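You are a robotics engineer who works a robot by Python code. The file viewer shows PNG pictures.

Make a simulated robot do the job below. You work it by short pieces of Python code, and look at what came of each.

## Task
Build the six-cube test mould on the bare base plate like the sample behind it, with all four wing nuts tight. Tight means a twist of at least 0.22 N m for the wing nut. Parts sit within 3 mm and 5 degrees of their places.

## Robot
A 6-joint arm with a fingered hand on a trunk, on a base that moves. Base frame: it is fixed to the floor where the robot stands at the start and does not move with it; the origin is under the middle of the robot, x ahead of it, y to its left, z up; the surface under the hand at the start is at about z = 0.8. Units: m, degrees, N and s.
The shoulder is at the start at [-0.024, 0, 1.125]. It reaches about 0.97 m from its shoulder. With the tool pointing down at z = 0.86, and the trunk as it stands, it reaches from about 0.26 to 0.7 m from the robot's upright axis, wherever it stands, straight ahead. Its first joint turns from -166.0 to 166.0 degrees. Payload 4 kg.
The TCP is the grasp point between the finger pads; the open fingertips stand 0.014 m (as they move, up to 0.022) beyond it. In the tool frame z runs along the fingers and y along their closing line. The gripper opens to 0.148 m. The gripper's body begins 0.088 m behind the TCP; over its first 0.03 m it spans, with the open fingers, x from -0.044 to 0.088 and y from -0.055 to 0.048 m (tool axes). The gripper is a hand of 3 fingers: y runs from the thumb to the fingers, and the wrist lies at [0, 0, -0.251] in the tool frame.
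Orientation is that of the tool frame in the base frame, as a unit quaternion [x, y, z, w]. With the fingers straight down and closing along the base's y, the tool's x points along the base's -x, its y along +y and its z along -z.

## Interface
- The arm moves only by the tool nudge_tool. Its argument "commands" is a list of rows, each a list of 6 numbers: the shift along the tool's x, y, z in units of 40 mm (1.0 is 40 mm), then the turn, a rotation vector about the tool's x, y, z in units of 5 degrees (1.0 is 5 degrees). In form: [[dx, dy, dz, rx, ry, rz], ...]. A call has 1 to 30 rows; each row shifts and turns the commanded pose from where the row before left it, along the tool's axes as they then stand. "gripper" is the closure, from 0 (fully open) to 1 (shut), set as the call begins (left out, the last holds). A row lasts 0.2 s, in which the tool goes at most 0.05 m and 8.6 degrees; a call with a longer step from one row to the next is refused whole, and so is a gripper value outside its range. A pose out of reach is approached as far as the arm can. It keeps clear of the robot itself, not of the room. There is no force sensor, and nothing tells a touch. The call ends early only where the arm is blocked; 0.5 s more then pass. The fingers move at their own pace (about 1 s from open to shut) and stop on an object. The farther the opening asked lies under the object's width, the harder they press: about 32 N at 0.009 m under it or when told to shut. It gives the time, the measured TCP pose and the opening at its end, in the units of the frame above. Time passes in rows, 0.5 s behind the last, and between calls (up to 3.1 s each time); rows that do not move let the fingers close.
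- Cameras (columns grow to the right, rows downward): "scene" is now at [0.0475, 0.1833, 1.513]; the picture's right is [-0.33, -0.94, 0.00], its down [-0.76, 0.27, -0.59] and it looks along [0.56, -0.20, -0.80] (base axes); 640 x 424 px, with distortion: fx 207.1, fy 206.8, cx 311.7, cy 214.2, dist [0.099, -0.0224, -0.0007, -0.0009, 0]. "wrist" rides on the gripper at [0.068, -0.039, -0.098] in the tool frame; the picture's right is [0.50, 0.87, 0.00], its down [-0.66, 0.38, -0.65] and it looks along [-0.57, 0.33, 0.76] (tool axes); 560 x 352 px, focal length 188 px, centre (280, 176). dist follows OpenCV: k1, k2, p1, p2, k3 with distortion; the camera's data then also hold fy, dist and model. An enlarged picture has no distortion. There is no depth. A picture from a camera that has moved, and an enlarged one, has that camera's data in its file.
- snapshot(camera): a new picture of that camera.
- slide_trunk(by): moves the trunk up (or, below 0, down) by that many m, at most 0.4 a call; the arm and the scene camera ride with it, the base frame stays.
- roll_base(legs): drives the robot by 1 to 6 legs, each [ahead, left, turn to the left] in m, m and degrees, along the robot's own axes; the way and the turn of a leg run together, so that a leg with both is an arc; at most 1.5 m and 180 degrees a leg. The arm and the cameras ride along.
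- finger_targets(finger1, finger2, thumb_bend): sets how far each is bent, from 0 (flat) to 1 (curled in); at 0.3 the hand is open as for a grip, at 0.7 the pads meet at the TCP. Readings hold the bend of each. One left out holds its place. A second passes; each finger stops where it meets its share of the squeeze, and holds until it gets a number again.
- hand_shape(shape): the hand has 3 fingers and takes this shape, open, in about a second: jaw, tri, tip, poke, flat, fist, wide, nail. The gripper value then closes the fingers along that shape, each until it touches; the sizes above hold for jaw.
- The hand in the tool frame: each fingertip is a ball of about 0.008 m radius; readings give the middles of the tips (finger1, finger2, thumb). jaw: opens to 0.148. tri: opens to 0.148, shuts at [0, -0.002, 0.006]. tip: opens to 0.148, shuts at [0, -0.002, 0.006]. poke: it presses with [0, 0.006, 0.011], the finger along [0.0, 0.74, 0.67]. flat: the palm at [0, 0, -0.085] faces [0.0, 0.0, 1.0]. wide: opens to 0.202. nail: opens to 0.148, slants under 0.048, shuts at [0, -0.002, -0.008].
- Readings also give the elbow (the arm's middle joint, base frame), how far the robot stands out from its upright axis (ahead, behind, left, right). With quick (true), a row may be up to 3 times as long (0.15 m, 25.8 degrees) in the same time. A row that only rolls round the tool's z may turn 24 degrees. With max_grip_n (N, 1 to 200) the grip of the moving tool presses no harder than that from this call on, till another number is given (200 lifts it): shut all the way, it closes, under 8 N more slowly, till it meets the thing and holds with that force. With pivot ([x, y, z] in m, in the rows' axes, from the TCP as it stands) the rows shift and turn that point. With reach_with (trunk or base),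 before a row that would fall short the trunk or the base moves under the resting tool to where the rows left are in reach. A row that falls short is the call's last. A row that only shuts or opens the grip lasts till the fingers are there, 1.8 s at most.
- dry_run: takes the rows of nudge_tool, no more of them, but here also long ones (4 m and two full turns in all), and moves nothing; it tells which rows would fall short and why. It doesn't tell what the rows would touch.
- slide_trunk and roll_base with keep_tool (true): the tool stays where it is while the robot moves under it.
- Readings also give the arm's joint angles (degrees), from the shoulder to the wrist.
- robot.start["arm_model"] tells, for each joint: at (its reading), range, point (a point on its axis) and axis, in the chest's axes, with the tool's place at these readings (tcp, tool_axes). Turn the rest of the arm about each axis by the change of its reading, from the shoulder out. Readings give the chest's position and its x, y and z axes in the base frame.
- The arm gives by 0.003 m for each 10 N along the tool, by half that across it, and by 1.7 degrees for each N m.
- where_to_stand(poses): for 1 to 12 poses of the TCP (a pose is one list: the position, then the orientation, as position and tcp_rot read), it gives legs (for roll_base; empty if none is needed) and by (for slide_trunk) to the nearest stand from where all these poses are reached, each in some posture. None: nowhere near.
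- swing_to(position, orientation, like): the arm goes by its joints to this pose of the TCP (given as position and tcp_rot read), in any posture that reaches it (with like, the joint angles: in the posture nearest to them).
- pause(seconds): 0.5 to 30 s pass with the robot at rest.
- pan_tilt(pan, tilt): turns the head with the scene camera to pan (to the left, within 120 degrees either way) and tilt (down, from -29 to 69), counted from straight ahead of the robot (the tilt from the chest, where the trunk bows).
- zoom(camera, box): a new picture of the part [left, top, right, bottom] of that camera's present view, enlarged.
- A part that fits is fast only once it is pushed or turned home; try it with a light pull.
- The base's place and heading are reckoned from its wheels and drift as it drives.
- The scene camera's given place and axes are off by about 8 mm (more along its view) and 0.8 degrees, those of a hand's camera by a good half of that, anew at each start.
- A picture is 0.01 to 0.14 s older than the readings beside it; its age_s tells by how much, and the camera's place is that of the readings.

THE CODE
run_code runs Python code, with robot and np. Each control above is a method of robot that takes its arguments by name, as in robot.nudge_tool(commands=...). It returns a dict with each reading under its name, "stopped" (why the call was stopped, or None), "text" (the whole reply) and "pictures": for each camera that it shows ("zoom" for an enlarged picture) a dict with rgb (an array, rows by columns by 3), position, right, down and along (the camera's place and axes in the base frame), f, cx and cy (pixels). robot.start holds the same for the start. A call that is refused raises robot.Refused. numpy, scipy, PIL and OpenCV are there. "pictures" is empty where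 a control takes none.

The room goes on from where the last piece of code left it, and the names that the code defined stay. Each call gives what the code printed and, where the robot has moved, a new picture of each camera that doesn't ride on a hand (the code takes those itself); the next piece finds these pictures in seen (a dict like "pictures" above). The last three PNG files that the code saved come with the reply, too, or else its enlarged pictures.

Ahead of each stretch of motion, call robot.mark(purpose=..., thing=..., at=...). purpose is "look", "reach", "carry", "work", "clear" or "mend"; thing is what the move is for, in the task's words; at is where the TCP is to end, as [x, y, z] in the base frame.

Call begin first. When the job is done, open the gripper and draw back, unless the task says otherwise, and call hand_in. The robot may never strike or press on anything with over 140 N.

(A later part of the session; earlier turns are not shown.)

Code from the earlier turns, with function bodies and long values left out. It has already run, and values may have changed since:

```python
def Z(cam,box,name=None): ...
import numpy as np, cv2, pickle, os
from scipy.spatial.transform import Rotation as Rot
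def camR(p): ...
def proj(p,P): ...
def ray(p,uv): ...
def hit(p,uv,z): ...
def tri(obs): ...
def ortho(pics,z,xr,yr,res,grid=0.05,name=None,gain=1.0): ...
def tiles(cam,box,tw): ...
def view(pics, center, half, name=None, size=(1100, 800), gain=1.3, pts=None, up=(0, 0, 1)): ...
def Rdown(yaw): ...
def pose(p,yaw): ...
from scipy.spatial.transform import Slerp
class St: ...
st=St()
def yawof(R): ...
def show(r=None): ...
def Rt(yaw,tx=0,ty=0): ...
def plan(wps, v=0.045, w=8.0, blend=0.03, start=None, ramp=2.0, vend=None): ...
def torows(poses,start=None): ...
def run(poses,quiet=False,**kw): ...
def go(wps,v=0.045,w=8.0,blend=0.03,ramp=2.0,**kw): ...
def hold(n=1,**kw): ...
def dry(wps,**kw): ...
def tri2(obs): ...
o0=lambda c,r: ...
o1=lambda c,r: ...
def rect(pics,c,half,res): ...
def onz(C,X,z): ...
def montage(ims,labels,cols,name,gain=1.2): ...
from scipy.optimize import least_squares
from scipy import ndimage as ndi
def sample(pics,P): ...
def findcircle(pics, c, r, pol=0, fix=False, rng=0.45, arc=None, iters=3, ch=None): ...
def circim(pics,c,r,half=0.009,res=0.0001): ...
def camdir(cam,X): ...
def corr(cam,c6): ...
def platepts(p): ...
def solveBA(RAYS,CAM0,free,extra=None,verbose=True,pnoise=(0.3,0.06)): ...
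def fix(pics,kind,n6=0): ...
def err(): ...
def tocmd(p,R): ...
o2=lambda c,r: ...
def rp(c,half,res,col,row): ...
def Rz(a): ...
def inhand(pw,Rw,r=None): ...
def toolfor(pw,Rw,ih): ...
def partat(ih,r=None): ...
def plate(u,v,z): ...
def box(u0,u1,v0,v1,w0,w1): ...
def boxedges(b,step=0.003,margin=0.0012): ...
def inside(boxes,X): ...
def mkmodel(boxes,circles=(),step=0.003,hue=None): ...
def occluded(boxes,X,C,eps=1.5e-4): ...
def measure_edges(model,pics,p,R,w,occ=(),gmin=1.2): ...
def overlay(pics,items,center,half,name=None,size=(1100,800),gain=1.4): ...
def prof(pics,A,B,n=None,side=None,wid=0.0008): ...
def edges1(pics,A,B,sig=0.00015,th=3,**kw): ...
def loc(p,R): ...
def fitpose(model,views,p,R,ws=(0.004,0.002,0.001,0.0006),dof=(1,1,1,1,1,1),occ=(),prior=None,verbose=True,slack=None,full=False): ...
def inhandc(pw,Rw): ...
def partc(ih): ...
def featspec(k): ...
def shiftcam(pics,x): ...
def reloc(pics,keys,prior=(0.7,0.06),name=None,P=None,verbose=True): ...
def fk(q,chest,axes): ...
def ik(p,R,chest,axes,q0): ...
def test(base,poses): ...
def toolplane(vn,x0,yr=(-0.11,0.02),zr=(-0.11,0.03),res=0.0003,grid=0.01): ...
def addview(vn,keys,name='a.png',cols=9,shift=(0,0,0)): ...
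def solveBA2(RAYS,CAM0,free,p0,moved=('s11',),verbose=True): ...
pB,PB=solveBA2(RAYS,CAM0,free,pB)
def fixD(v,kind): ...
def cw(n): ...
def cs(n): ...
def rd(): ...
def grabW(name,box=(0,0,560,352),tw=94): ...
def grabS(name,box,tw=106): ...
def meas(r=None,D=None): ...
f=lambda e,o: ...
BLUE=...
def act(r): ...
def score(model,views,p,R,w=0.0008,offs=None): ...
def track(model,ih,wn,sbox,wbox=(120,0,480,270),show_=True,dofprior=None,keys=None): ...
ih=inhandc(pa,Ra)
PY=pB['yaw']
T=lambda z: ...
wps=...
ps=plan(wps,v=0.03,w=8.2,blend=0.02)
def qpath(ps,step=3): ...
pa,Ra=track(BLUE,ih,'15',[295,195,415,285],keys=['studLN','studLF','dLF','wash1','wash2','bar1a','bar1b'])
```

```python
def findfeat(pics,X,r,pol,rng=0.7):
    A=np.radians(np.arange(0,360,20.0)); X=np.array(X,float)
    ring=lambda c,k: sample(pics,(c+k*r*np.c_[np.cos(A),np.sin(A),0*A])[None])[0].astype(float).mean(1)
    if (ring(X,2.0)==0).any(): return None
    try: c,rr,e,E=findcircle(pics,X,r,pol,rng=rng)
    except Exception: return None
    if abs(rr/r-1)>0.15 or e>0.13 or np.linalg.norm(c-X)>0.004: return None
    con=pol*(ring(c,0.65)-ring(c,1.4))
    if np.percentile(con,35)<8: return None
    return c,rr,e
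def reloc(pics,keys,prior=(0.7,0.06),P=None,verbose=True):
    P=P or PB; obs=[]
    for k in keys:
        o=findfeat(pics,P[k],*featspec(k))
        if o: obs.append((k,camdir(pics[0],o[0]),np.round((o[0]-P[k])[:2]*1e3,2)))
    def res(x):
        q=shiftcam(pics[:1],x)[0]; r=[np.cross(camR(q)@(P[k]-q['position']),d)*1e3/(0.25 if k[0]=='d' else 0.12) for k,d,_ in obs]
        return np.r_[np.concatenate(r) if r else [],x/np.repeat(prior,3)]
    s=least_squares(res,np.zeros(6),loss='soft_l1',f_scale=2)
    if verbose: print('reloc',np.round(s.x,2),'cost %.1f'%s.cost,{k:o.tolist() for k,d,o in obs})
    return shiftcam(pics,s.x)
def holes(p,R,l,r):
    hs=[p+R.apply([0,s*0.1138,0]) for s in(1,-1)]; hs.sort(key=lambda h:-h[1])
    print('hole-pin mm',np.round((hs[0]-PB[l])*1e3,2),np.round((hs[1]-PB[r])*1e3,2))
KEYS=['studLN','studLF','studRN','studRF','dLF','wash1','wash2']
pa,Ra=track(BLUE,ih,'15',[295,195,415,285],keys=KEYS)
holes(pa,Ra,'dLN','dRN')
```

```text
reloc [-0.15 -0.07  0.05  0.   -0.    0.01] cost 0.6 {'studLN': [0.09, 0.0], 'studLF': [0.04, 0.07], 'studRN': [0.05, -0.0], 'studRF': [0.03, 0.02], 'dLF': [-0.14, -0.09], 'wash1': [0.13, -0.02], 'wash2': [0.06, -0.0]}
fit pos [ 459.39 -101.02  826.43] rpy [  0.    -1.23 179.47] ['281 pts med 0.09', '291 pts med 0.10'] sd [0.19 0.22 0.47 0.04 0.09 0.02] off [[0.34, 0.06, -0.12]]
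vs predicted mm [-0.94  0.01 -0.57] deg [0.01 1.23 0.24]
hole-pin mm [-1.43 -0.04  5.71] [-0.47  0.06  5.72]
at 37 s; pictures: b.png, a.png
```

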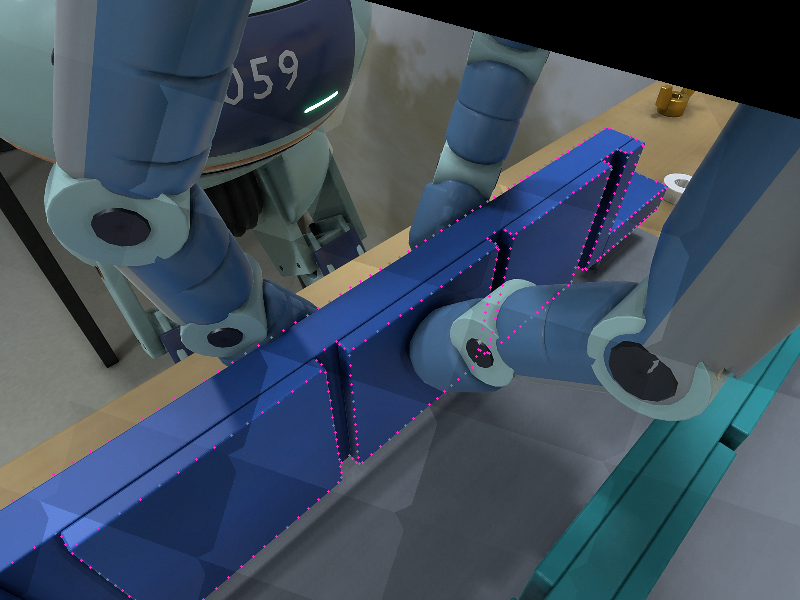

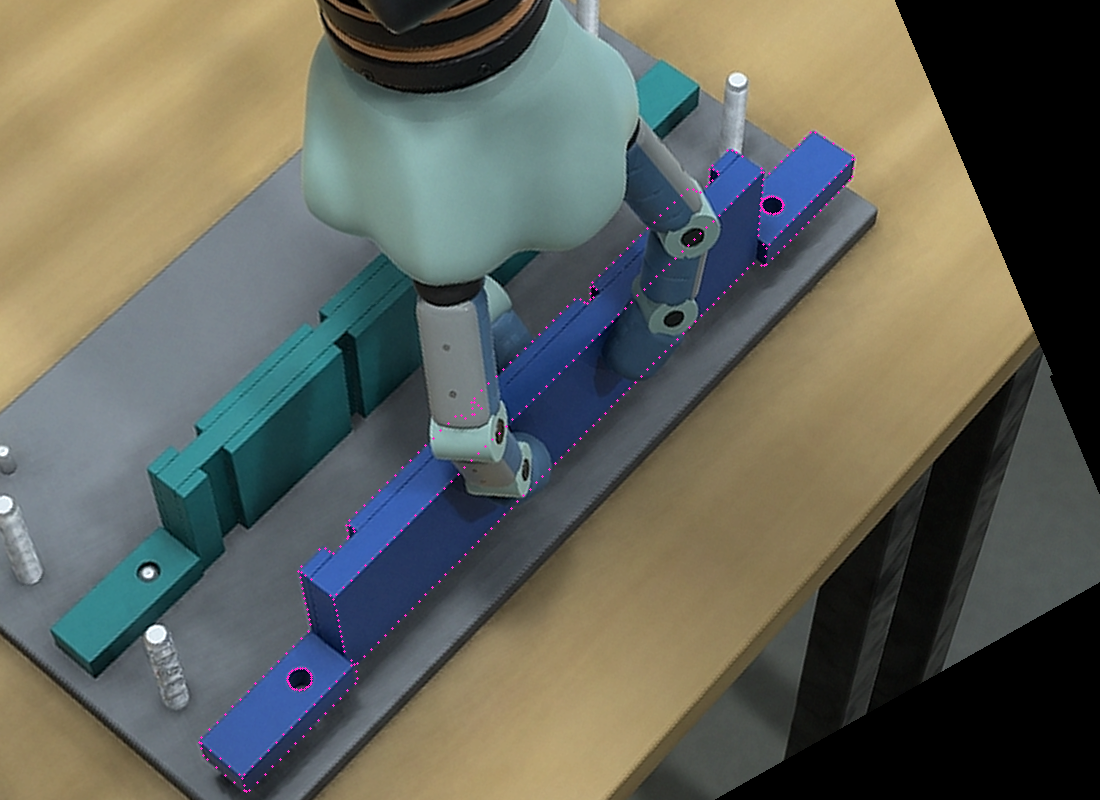

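```python
ih=inhandc(pa,Ra)
run([T(0.826),T(0.8245),T(0.822),T(0.819),T(0.816),T(0.813),T(0.8105),T(0.8085)])
pa,Ra=track(BLUE,ih,'16',[295,195,415,285],keys=KEYS)
holes(pa,Ra,'dLN','dRN')
```

```text
t 38.9 stop=None pos [ 0.4702 -0.0996  0.8519] yaw 89.09 zax [-0.1537 -0.0089 -0.9881] open 0.0198
   meas-cmd mm [-0.1  1.5  1.7] deg [-0.19  0.13 -0.11] bend [0.57, 0.57, 0.72] tips [[0.0245, 0.0188, 0.0067], [-0.0247, 0.0191, 0.0074], [0.0005, -0.0045, 0.0038]]
   q [17.1, 27.4, 0.0, 125.4, -1.7, 28.2, 165.2] chest [0.0964, 0.0199, 1.1288] base [0.1499, 0.0222, -0.1]
reloc [-0.15 -0.02  0.06  0.   -0.    0.  ] cost 0.5 {'studLN': [0.11, 0.01], 'studLF': [0.08, -0.0], 'studRN': [0.08, 0.01], 'dLF': [-0.12, -0.12], 'wash1': [0.14, -0.02], 'wash2': [0.06, 0.02]}
fit pos [ 460.43 -100.84  809.77] rpy [  0.1    0.01 179.  ] ['283 pts med 0.08', '310 pts med 0.11'] sd [0.21 0.23 0.55 0.04 0.08 0.02] off [[1.04, 0.38, -0.79]]
vs predicted mm [0.1  0.18 1.27] deg [-0.1  -0.01 -0.23]
hole-pin mm [  0.54   0.12 -11.14] [ -0.36   0.25 -10.76]
at 39 s; pictures: scene, b.png, a.png
```

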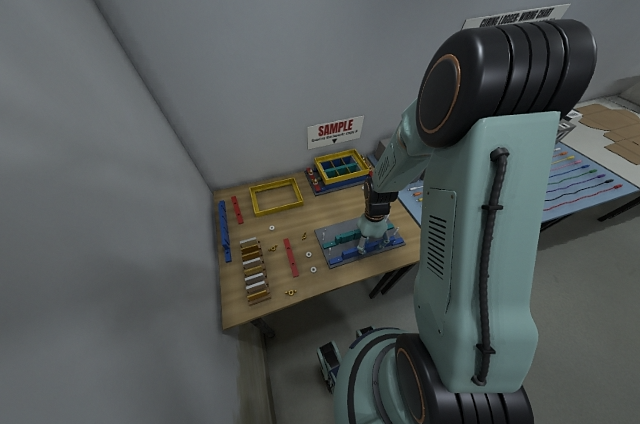

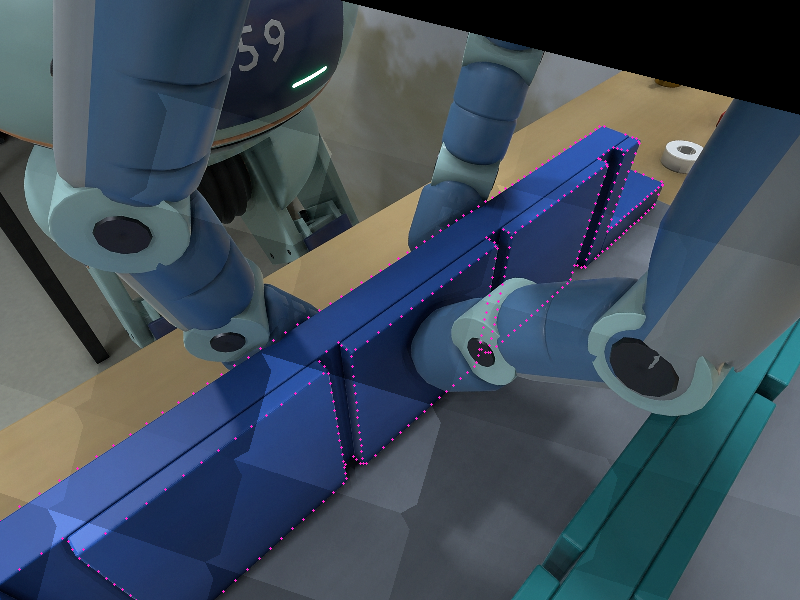

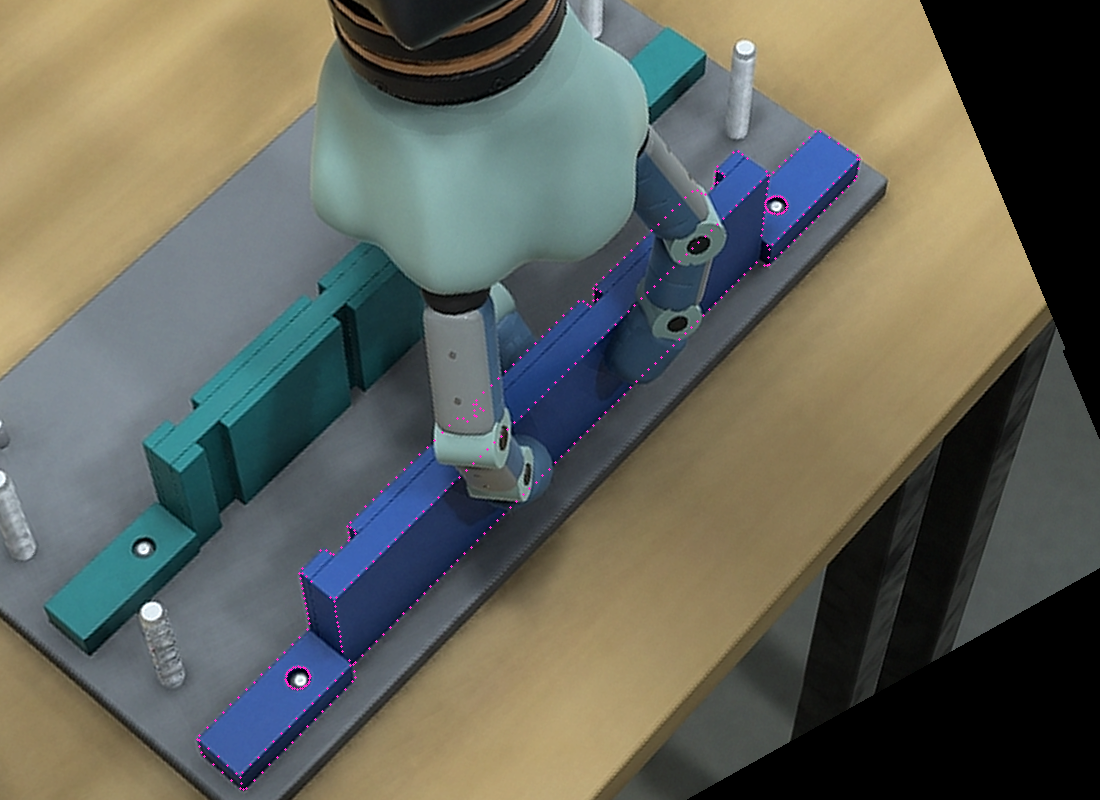

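```python
S=grabS('s17',[195,150,300,330])
b0=np.r_[PB['holeB'][:2]+[0.1138,0],0.8]
pb,Rb=fitpose(BLUE,[cs('s11'),cs('s1')],b0,Rz(90),dof=(1,1,0,0,0,1),ws=(0.005,0.003,0.002,0.001,0.0006))
overlay(cs('s17'),[(BLUE,pb,Rb)],pb+[0,0,0.03],0.2,'a.png')
# room corner line from three viewpoints
ims=[]
for n,pics in(('s1',cs('s1')),('s17',cs('s17')),('w0',cw('w0'))):
    ims.append(ortho(pics,0.8,(0.9,1.2),(0.36,0.56),0.0005,grid=0.02,gain=1.8)); print(n,pics[0]['position'])
montage(ims,['s1','s17','w0'],3,'b.png',1)
```

```text
fit pos [740.41 384.5  800.  ] rpy [ 0.    0.   89.25] ['393 pts med 0.07', '393 pts med 0.07'] sd [0.08 0.03 0.02] off []
s1 [0.0491941  0.18438051 1.52145596]
s17 [0.20178132 0.20380348 1.52155538]
w0 [0.36291552 0.13075251 1.128462  ]
at 39 s; pictures: a.png, b.png
```

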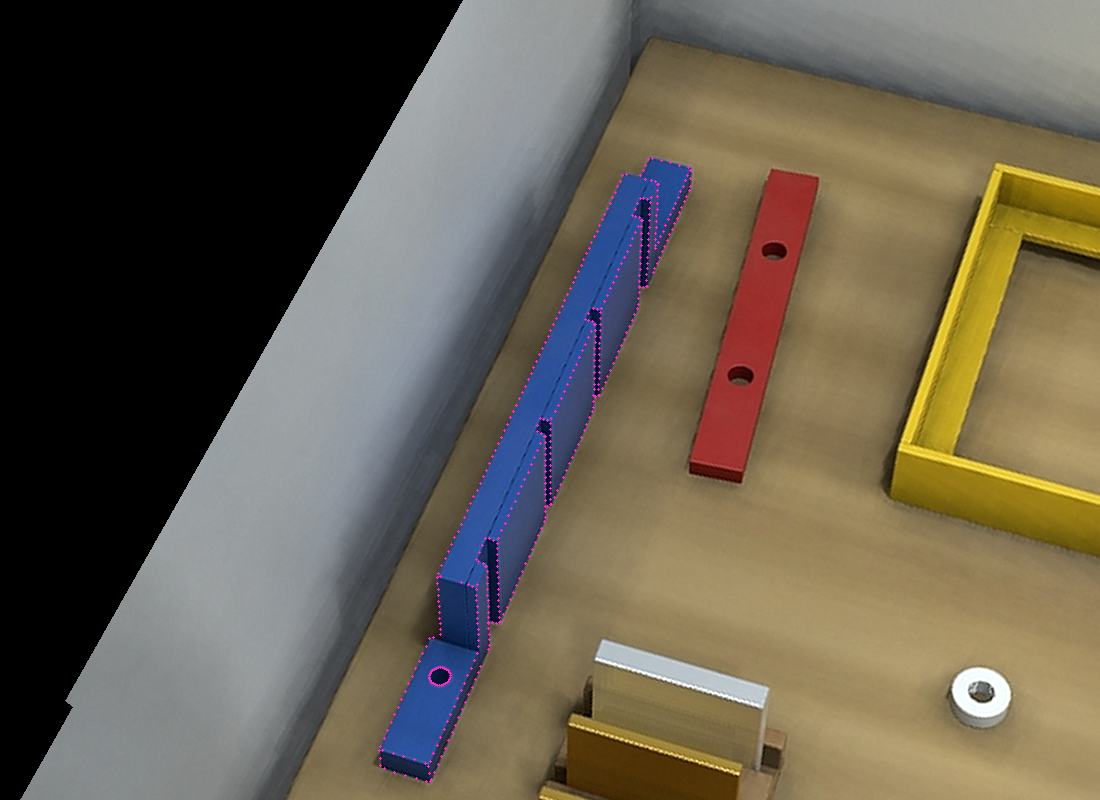

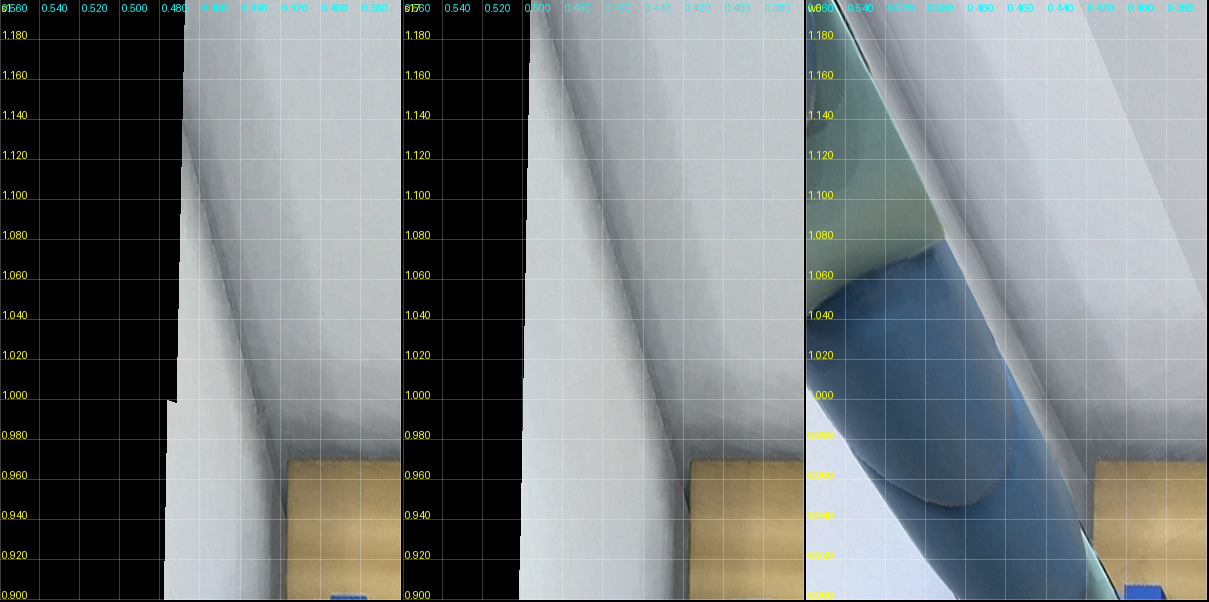

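```python
def mark(purpose,thing,at): robot.mark(purpose=purpose,thing=thing,at=[round(float(x),4) for x in at])
def chain(*segs):
    # segs: (wps, dict(plan args)); planned one after another
    out=[]; s=(st.cp,st.cR)
    for wps,kw in segs:
        ps=plan(wps,start=s,**kw); out+=ps; s=ps[-1]
    return out
def plan(wps,v=0.045,w=8.0,blend=0.03,start=None,ramp=2.0):
    # waypoints may carry a third entry: top speed (m per row) on the stretch that leads to them
    pts=[start or (st.cp,st.cR)]+[(np.array(x[0],float),x[1]) for x in wps]; vs=[x[2] if len(x)>2 else v for x in wps]
    P=[];Q=[];V=[]
    for (p0,R0),(p1,R1),vv in zip(pts[:-1],pts[1:],vs):
        rv=(R0.inv()*R1).as_rotvec(); n=max(2,int(max(np.linalg.norm(p1-p0)/0.001,np.degrees(np.linalg.norm(rv))/0.5)))
        t=np.arange(n)/n
        P.append(p0+(p1-p0)*t[:,None]); Q.append((R0*Rot.from_rotvec(rv*t[:,None])).as_quat()); V.append(np.full(n,vv))
    P=np.vstack(P+[pts[-1][0][None]]); Q=np.vstack(Q+[pts[-1][1].as_quat()[None]]); V=np.concatenate(V)
    for i in range(1,len(Q)):
        if Q[i]@Q[i-1]<0: Q[i]*=-1
    k=int(blend/0.001)
    if k>0 and len(pts)>2:
        P2=P.copy();Q2=Q.copy()
        for i in range(len(P)):
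            h=min(k,i,len(P)-1-i); P2[i]=P[i-h:i+h+1].mean(0); Q2[i]=Q[i-h:i+h+1].mean(0)
        P,Q=P2,Q2; V=np.exp(ndi.uniform_filter1d(np.log(V),2*k+1,mode='nearest'))
    R=Rot.from_quat(Q)
    ds=np.maximum(np.linalg.norm(np.diff(P,axis=0),axis=1)/V,np.degrees((R[:-1].inv()*R[1:]).magnitude())/w)+1e-9
    s=np.r_[0,np.cumsum(ds)]; L=s[-1]; n=1
    while True:
        i=np.arange(n)+0.5; sp=np.minimum(1,np.minimum(i,n-i)/max(ramp,1e-6))
        if L/sp.sum()*sp.max()<=1.04 and (n>1 or L<0.4): break
        n+=1
    u=np.cumsum(sp)/sp.sum()*L; u[-1]=L; sl=Slerp(s,R)
    return [(np.array([np.interp(x,s,P[:,j]) for j in range(3)]),sl(min(x,L))) for x in u]
mark("clear","blue side wall",st.cp+[0,0,0.06])
act(robot.finger_targets(finger1=0.48,finger2=0.48,thumb_bend=0.61))
Lb=loc(pb,Rb); yb=Rb.as_euler('xyz',degrees=True)[2]-90
RB=Rt(yb,-10); print(RB.apply([0,0,1]),Rt(0,10).apply([0,0,1]))
```

```text
t 40.2 stop=None pos [ 0.4693 -0.1     0.8519] yaw 89.10 zax [-0.1551 -0.0074 -0.9879] open 0.0502
   meas-cmd mm [-1.   1.1  1.7] deg [-0.11  0.21 -0.12] bend [0.48, 0.48, 0.62] tips [[0.0412, 0.0249, 0.0055], [-0.0423, 0.0251, 0.0059], [-0.0004, -0.0243, 0.0068]]
   q [17.1, 27.6, 0.0, 125.5, -1.7, 28.1, 165.3] chest [0.0962, 0.0203, 1.1287] base [0.15, 0.0222, -0.1]
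[ 0.00228342  0.17363316 -0.98480775] [ 0.         -0.17364818 -0.98480775]
at 40 s; pictures: scene
```

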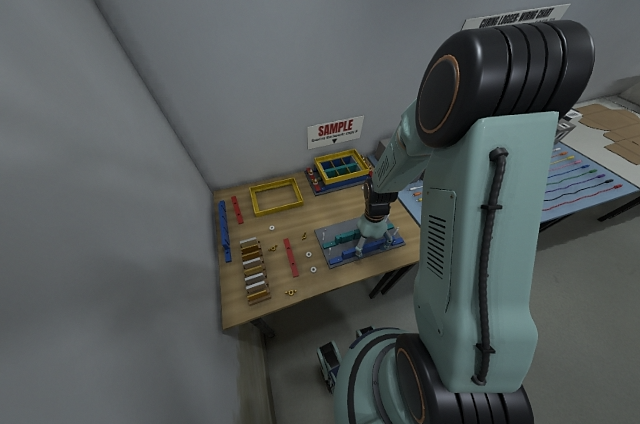

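```python
pg=Lb(5,0,38)-RB.apply([0,0.0115,0.006]); print(pg)
wps=[(st.cp+[-0.004,0,0.055],st.cR,0.03),((0.56,0.04,0.93),Rt(-180,-8)),((0.65,0.19,0.93),Rt(-90,-8)),(pg+[-0.005,-0.03,0.07],RB),(pg+[0,-0.002,0.04],RB,0.03),(pg,RB,0.015)]
ps=plan(wps,w=14,blend=0.015); print(len(ps)); Qp=qpath(ps); print(np.round(Qp))
if Qp[:,-1].max()<0.5 and len(ps)<=30:
    mark("reach","second blue side wall",pg); run(ps,quick=True)
    grabW('w18',(120,0,480,300))
    p1,R1=fitpose(BLUE,[cw('w18')],pb,Rb,ws=(0.004,0.003,0.002,0.001,0.0006),prior=[3,3,3,.3,.3,.3]); print('actual-cmd',np.round((meas()[0]-(p1-pb)-st.cp)*1e3,2))
    overlay(cw('w18'),[(BLUE,p1,R1)],p1+[0,0,0.04],0.1,'b.png');
```

```text
[0.74031124 0.37713036 0.84191189]
26
[[ 17.  26.   0. 125.  -1.  29. 165.   0.]
 [ 11.  19.   0. 125.  -5.  36. 154.   0.]
 [ -2.  19.   0. 121. -12.  37. 128.   0.]
 [-11.  21.   0. 115. -16.  36.  97.   0.]
 [-17.  25.   0. 108. -14.  35.  59.   0.]
 [-21.  31.   0.  97.  -6.  37.  12.   0.]
 [-23.  41.   0.  79.   3.  45. -35.   0.]
 [-27.  57.   0.  52.   6.  60. -66.   0.]
 [-27.  63.   0.  48.   6.  58. -66.   0.]
 [-27.  63.   0.  48.   6.  58. -66.   0.]]
t 45.7 stop=None pos [0.7395 0.3803 0.8415] yaw -0.69 zax [ 0.0029  0.1714 -0.9852] open 0.0502
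   meas-cmd mm [-0.8  3.2 -0.4] deg [-0.13 -0.04  0.06] bend [0.48, 0.48, 0.61] tips [[0.0412, 0.0249, 0.0055], [-0.0423, 0.0251, 0.0059], [0.0004, -0.0243, 0.0062]]
   q [-27.6, 63.3, 0.0, 47.9, 6.2, 57.4, -65.3] chest [0.0962, 0.0203, 1.1287] base [0.15, 0.0222, -0.1]
fit pos [740.85 387.21 799.38] rpy [-0.03 -0.33 89.16] ['295 pts med 0.05'] sd [0.07 0.06 0.11 0.09 0.06 0.04] off []
actual-cmd [-1.23  0.46  0.21]
at 46 s; pictures: scene, b.png
```

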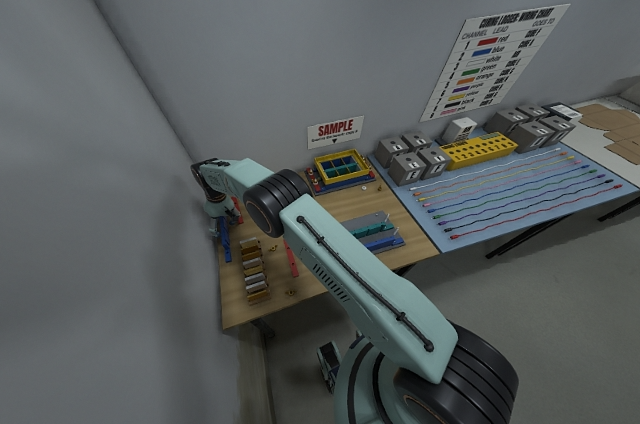

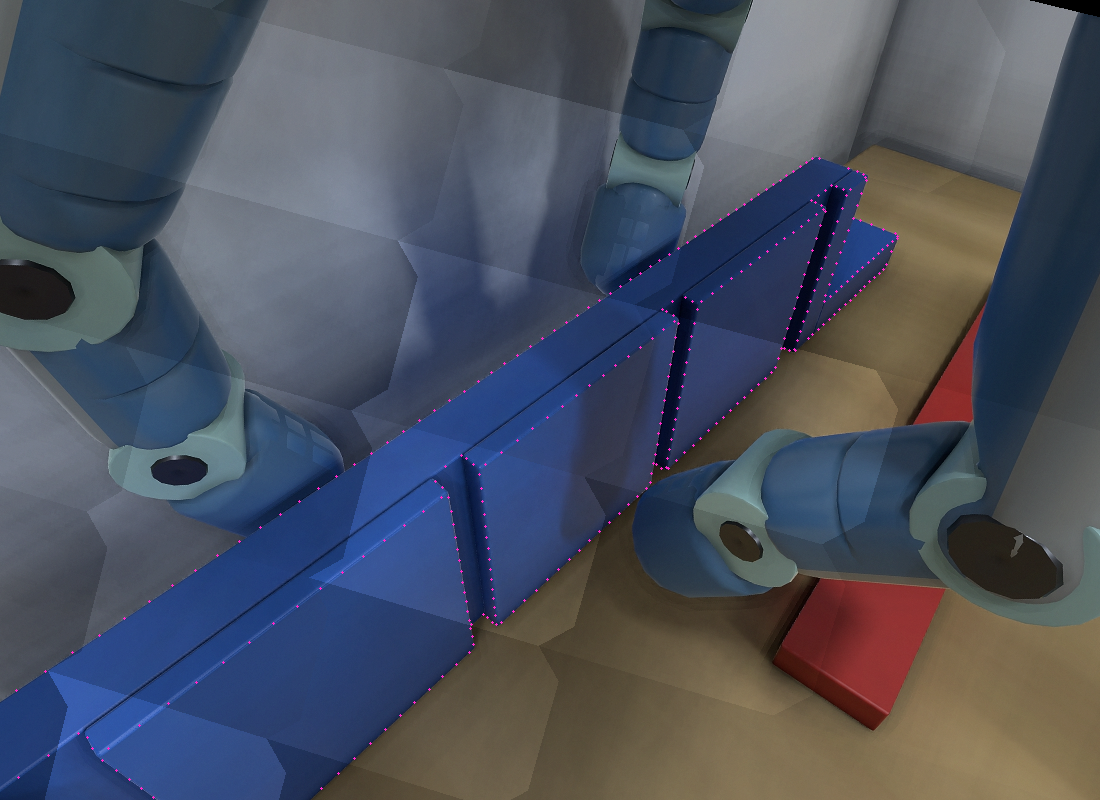

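```python
act(robot.finger_targets(finger1=0.61,finger2=0.61,thumb_bend=0.715))
hold(4)
W=grabW('w19',(120,0,480,300))
p2,R2=fitpose(BLUE,[W],p1,R1,ws=(0.005,0.004,0.003,0.002,0.001,0.0006))
overlay(W,[(BLUE,p2,R2)],p1+[0,0,0.04],0.1,'b.png');
```

```text
t 47.1 stop=None pos [0.7395 0.3804 0.8418] yaw -0.79 zax [ 0.005   0.1714 -0.9852] open 0.0159
   meas-cmd mm [-0.8  3.3 -0.1] deg [-0.13 -0.15 -0.07] bend [0.61, 0.61, 0.7] tips [[0.0195, 0.0148, 0.0071], [-0.0195, 0.0161, 0.0075], [0.0006, -0.0085, 0.0063]]
   q [-27.6, 63.3, 0.0, 48.0, 6.1, 57.3, -65.1] chest [0.0962, 0.0204, 1.1287] base [0.15, 0.0222, -0.1]
t 48.9 stop=None pos [0.74  0.38  0.842] yaw -0.92 zax [ 0.0032  0.1714 -0.9852] open 0.0192
   meas-cmd mm [-0.3  2.9  0.1] deg [-0.13 -0.02 -0.17] bend [0.59, 0.61, 0.69] tips [[0.0226, 0.0152, 0.0058], [-0.0193, 0.0154, 0.007], [-0.0003, -0.0099, 0.0056]]
   q [-27.5, 63.4, 0.0, 47.8, 6.2, 57.5, -65.1] chest [0.0961, 0.0204, 1.1287] base [0.15, 0.0222, -0.1]
fit pos [746.35 391.32 782.8 ] rpy [-1.64  7.29 87.82] ['198 pts med 0.11'] sd [0.12 0.13 0.18 0.18 0.12 0.08] off []
at 49 s; pictures: scene, b.png
```

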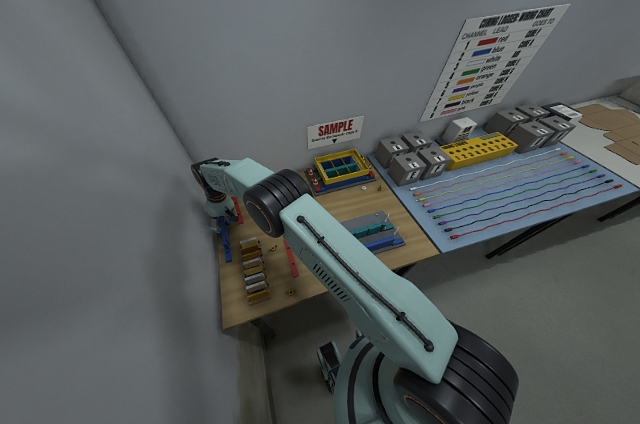

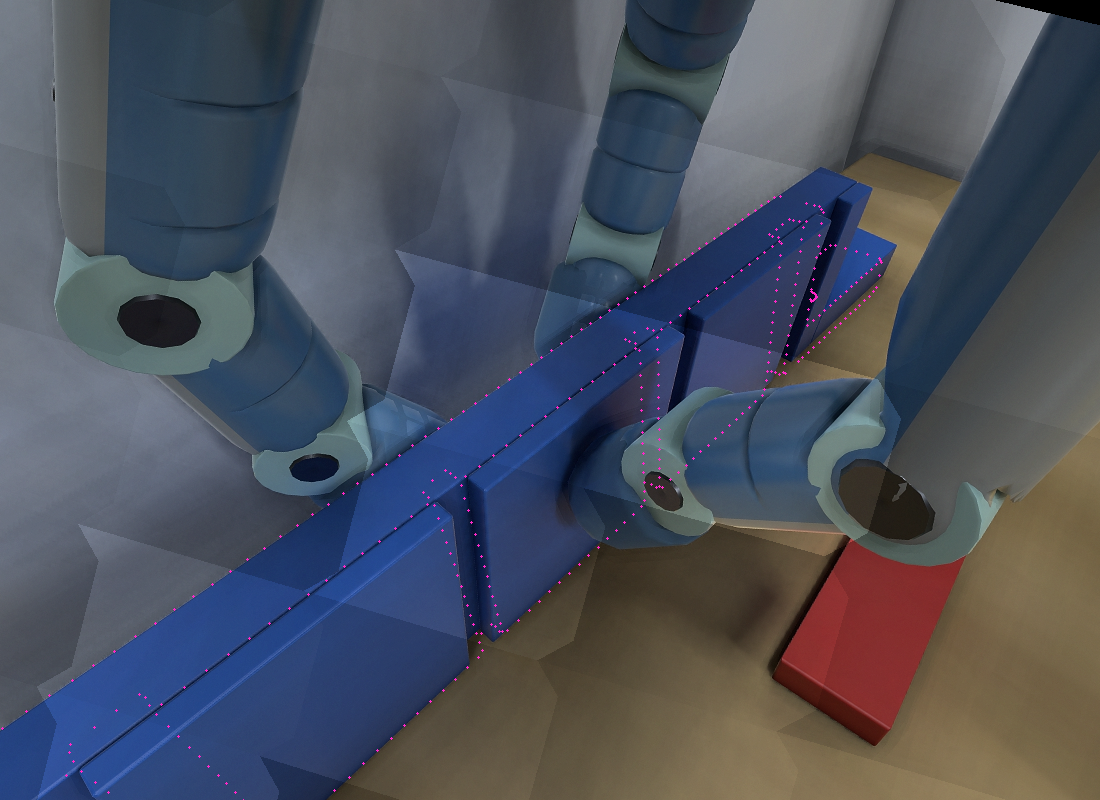

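```python
def multifit(model,W,p,R,starts,prior=(2,2,1.5,3,3,3),piv=(0,0,0),**kw):
    out=[]
    for dp,dr in starts:
        R0=R*Rot.from_rotvec(np.radians(dr)); p0=p+R.apply(np.array(dp)/1e3)+R.apply(piv)-R0.apply(piv)
        p1,R1=fitpose(model,[W],p0,R0,ws=(0.002,0.0015,0.001,0.001,0.0006),prior=np.array(prior)*0.5,verbose=False,**kw)
        out.append((score(model,[W],p1,R1),p1,R1))
    out.sort(key=lambda x:-x[0]); print('scores',[int(o[0]) for o in out])
    return fitpose(model,[W],out[0][1],out[0][2],ws=(0.001,0.0006,0.0004),prior=prior,**kw)
p2,R2=multifit(BLUE,W,p1,R1,[((u,0,0),(0,t,0)) for u in(-1.5,0,1.5) for t in(-5,-2.5,0,2.5)])
overlay(W,[(BLUE,p2,R2)],p1+[0,0,0.04],0.1,'b.png');
```

```text
scores [258, 256, 256, 255, 255, 252, 91, 85, 85, 76, 75, 50]
fit pos [738.38 386.16 799.19] rpy [-0.01 -3.04 89.27] ['270 pts med 0.04'] sd [0.09 0.07 0.12 0.09 0.07 0.04] off []
at 49 s; pictures: b.png
```

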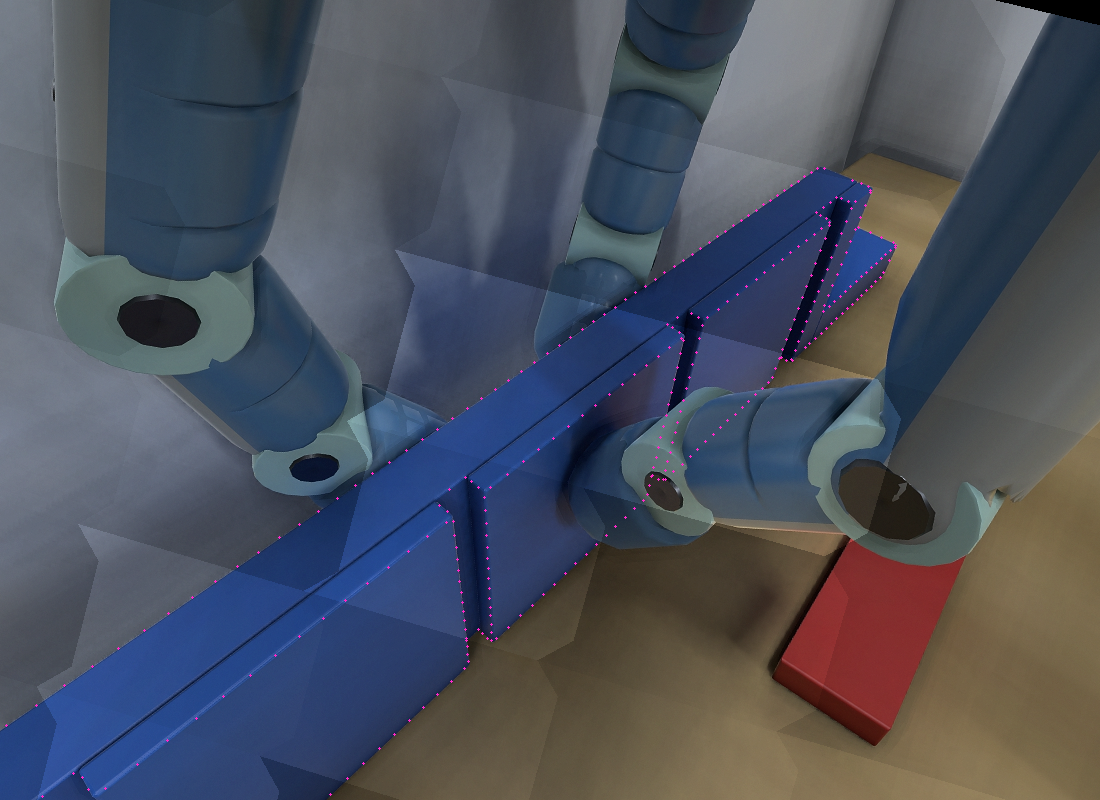

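```python
def inhandW(p,R):
    pm,Rm=meas(); return Rm.inv().apply(p-pm),Rm.inv()*R
ih=inhandW(p2,R2)
T=lambda z: toolfor(plate(0.067,0,z),Rz(PY),ih)
wps=[(st.cp+[0,-0.001,0.02],st.cR,0.012),(st.cp+[-0.003,-0.008,0.085],st.cR,0.03),toolfor((0.70,0.25,0.89),Rz(66),ih),toolfor((0.62,0.0,0.89),Rz(12),ih),toolfor(plate(0.067,0,0.885),Rz(PY),ih),T(0.827)+(0.025,)]
ps=plan(wps,v=0.04,w=8,blend=0.015); print(len(ps)); Qp=qpath(ps,4); print(np.round(Qp))
if Qp[:,-1].max()<0.5 and len(ps)<=30:
    mark("carry","second blue side wall",T(0.81)[0]); run(ps)
    def track(model,ih,wn,sbox,wbox=(120,0,480,270),keys=None,starts=None,half=0.17):
        W=grabW('w'+wn,wbox); S=grabS('s'+wn,sbox)
        if keys: S=reloc(S,keys)
        pm,Rm=meas(); p,R=pm+Rm.apply(ih[0]),Rm*ih[1]
        p1,R1=multifit(model,W,p,R,starts or [((u,0,0),(a,t,0)) for u in(0,) for a in(-1.2,0,1.2) for t in(-2.5,0,2.5)],piv=(0,0,0.036))
        p1,R1,off=fitpose(model,[W,S],p1,R1,slack=[1.5,0],ws=(0.003,0.002,0.001,0.0006,0.0004),full=True)
        p,R=partc(ih); print('vs predicted mm',np.round((p1-p)*1e3,2),'deg',np.round(np.degrees((R1*R.inv()).as_rotvec()),2))
        overlay(W,[(model,p1+off[0],R1)],p1+[0,0,0.04],0.1,'b.png',size=(800,600));overlay(S,[(model,p1,R1)],p1+[0,0,0.03],half,'a.png')
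        return p1,R1
    pa,Ra=track(BLUE,ih,'20',[295,185,415,275],keys=KEYS); holes(pa,Ra,'dLF','dRF')
```

```text
20
[[-27.  63.   0.  48.   6.  58. -66.   0.]
 [-26.  52.   0.  57.   6.  60. -63.   0.]
 [-16.  34.   0.  90.   3.  43. -41.   0.]
 [ -2.  24.   0. 109.   4.  33. -24.   0.]
 [ 16.  23.   0. 115.   8.  29. -22.   0.]
 [ 16.  29.   0. 115.  10.  22. -24.   0.]]
t 53.3 stop=None pos [ 0.5899 -0.1014  0.8684] yaw -91.10 zax [ 0.1214 -0.0039 -0.9926] open 0.0132
   meas-cmd mm [-0.5  3.1 -1.7] deg [-0.07 -0.14 -0.15] bend [0.61, 0.67, 0.7] tips [[0.0213, 0.0125, 0.0067], [-0.014, 0.0057, 0.0041], [0.0004, -0.0058, 0.0052]]
   q [15.6, 28.9, 0.0, 115.8, 9.9, 21.5, -23.4] chest [0.0962, 0.0204, 1.1287] base [0.1499, 0.0222, -0.1]
reloc [-0.21 -0.05  0.14  0.   -0.    0.  ] cost 0.8 {'studLN': [0.15, 0.06], 'studLF': [0.1, 0.07], 'studRN': [0.15, 0.12], 'studRF': [0.05, 0.07], 'dLF': [-0.11, -0.1], 'wash1': [0.16, 0.03], 'wash2': [0.09, 0.04]}
Traceback (most recent call last):
  File "code51", line 14, in track
    p1,R1=multifit(model,W,p,R,starts or [((u,0,0),(a,t,0)) for u in(0,) for a in(-1.2,0,1.2) for t in(-2.5,0,2.5)],piv=(0,0,0.036))
          ~~~~~~~~^^^^^^^^^^^^^^^^^^^^^^^^^^^^^^^^^^^^^^^^^^^^^^^^^^^^^^^^^^^^^^^^^^^^^^^^^^^^^^^^^^^^^^^^^^^^^^^^^^^^^^^^^^^^^^^^^^
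  File "code50", line 6, in multifit
    p1,R1=fitpose(model,[W],p0,R0,ws=(0.002,0.0015,0.001,0.001,0.0006),prior=np.array(prior)*0.5,verbose=False,**kw)
          ~~~~~~~^^^^^^^^^^^^^^^^^^^^^^^^^^^^^^^^^^^^^^^^^^^^^^^^^^^^^^^^^^^^^^^^^^^^^^^^^^^^^^^^^^^^^^^^^^^^^^^^^^^
  File "code27", line 18, in fitpose
    s=least_squares(res,np.r_[np.zeros(nd),off[sl].ravel()*1e3]); p,R,off=app(s.x)
  File "code27", line 14, in res
    r=np.concatenate(r); r=np.sign(r)*np.sqrt(np.log1p(r**2))*0.4
ValueError: need at least one array to concatenate
at 53 s; pictures: scene, 930_zoom.png, 931_zoom.png, 932_zoom.png
```

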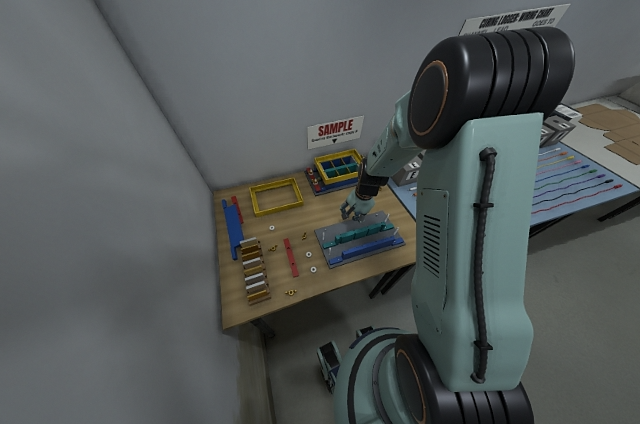

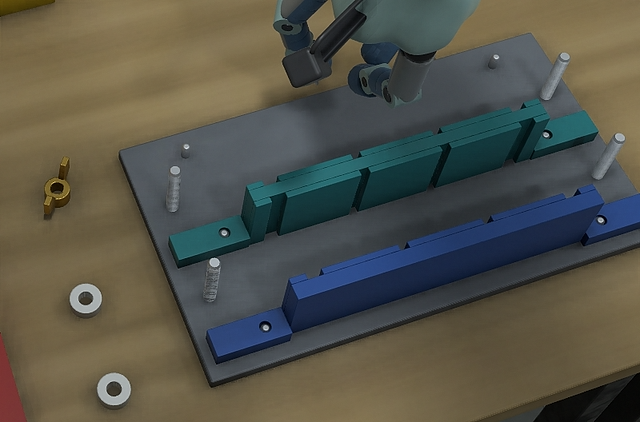

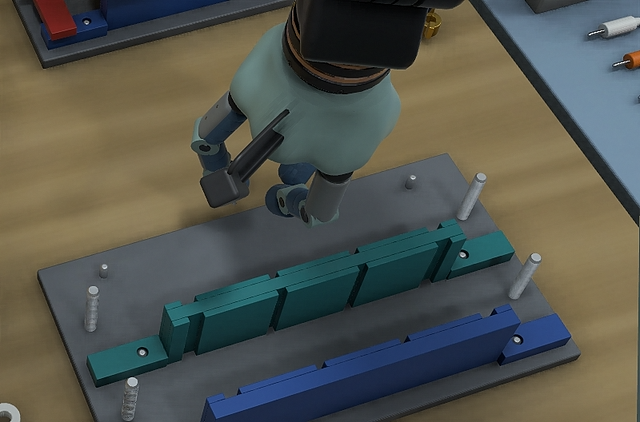

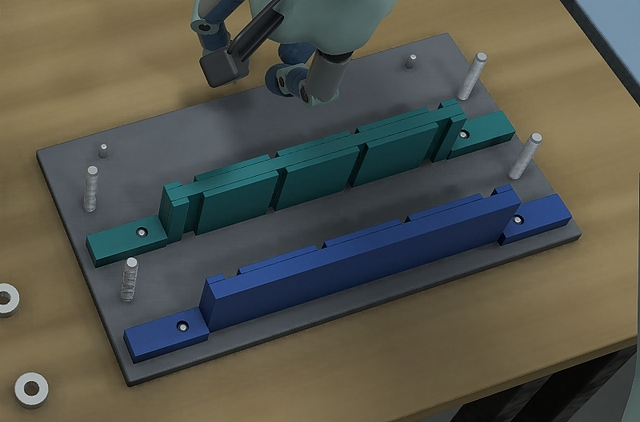

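```python
S=grabS('s21',[195,150,330,335])
view(S,(0.70,0.33,0.81),0.22,'a.png')
ortho(S,0.812,(0.4,0.96),(0.15,0.45),0.0005,name='b.png',gain=1.5);
```

```text
at 53 s; pictures: a.png, b.png
```

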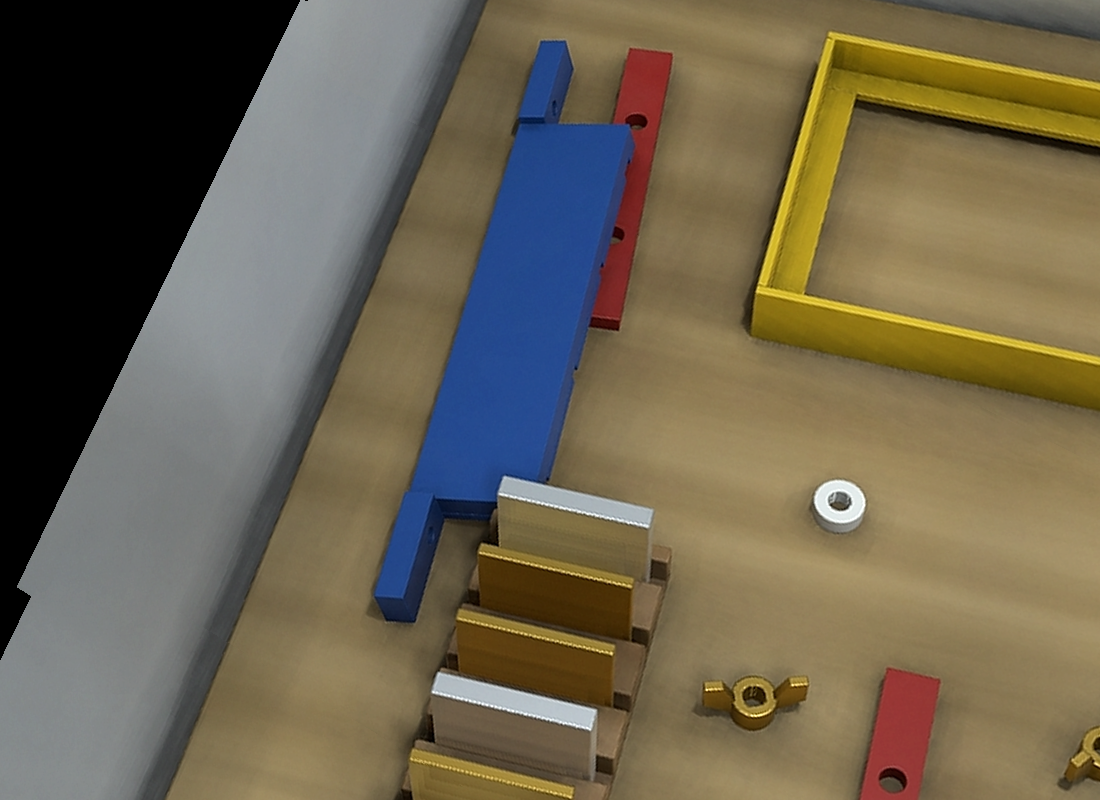

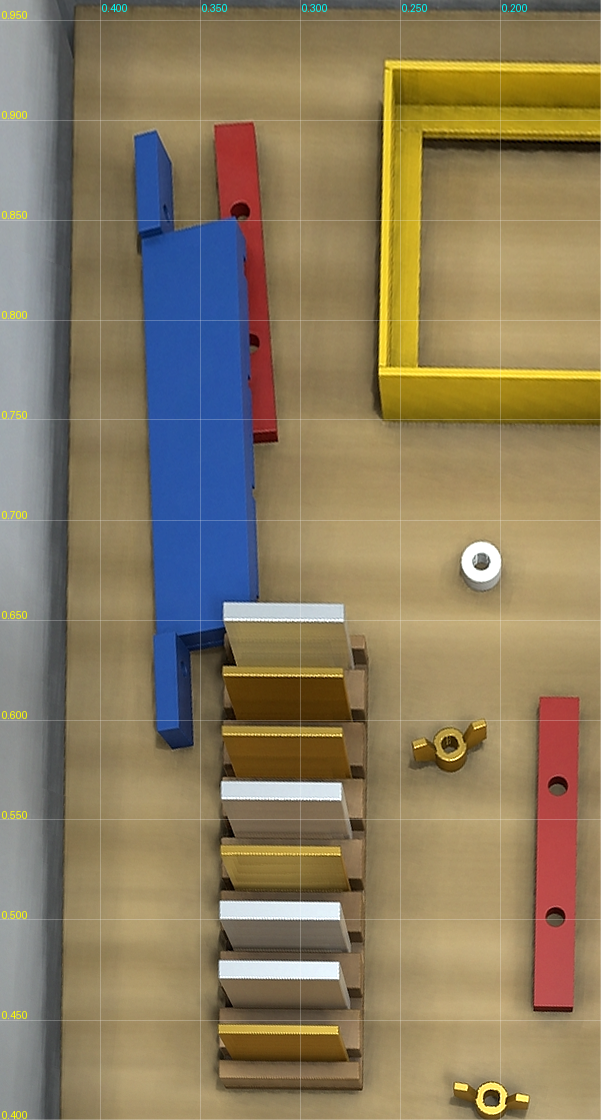

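```python
def lying(phi,yaw,x,y):
    R=Rz(yaw)*Rot.from_euler('y',-(90-phi),degrees=True); return np.array([x,y,0.8])-R.apply([-0.009,0,0]),R
out=[]
for phi in(8,12,16):
  for y in(0.372,0.376,0.38):
    p0,R0=lying(phi,92,0.737,y)
    p1,R1=fitpose(BLUE,[S],p0,R0,ws=(0.004,0.003,0.002,0.001,0.0006),prior=[3,3,0.3,9,9,9],verbose=False); out.append((score(BLUE,[S],p1,R1),p1,R1))
out.sort(key=lambda x:-x[0]); print([int(o[0]) for o in out])
pl,Rl=fitpose(BLUE,[S],out[0][1],out[0][2],ws=(0.001,0.0006),prior=[3,3,0.5,9,9,9])
Ll=loc(pl,Rl)
for v in(-147,-99,0,99,147): print(v,'bottom-groove',np.round(Ll(-9,v,0)*1e3,1),'top-groove',np.round(Ll(-9,v,50)*1e3,1),'top-back',np.round(Ll(5,v,50)*1e3,1))
print(np.degrees(np.arcsin(Rl.apply([0,0,1])[2])))
overlay(S,[(BLUE,pl,Rl)],(0.72,0.35,0.81),0.16,'a.png',size=(1000,1000))
for k in('bar2a','bar2b'): print(k,findfeat(S,PB[k],0.005,-1),PB[k])
view(cw('w0'),(0.6,0.3,0.82),0.09,'b.png');
```

```text
[275, 273, 273, 273, 272, 105, 105, 105, 105]
fit pos [739.48 374.31 808.64] rpy [ -1.1  -77.97  93.2 ] ['310 pts med 0.09'] sd [0.4  0.14 0.48 0.32 0.1  0.04] off []
-147 bottom-groove [886.5 377.9 800.4] top-groove [888.3 329.  810.8] top-back [888.1 331.9 824.5]
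-99 bottom-groove [838.5 376.1 800.2] top-groove [840.3 327.2 810.7] top-back [840.1 330.2 824.3]
0 bottom-groove [739.6 372.4 799.8] top-groove [741.4 323.6 810.3] top-back [741.2 326.5 824. ]
99 bottom-groove [640.7 368.8 799.4] top-groove [642.4 319.9 809.9] top-back [642.3 322.8 823.6]
147 bottom-groove [592.7 367.  799.3] top-groove [594.5 318.1 809.7] top-back [594.3 321.  823.4]
12.029955334600308
bar2a None [0.7919859  0.32584914 0.80790308]
bar2b (array([0.85798701, 0.33075972, 0.80790308]), np.float64(0.004832972104044869), 0.0710090721040301) [0.85773968 0.33070867 0.80790308]
at 53 s; pictures: a.png, b.png
```

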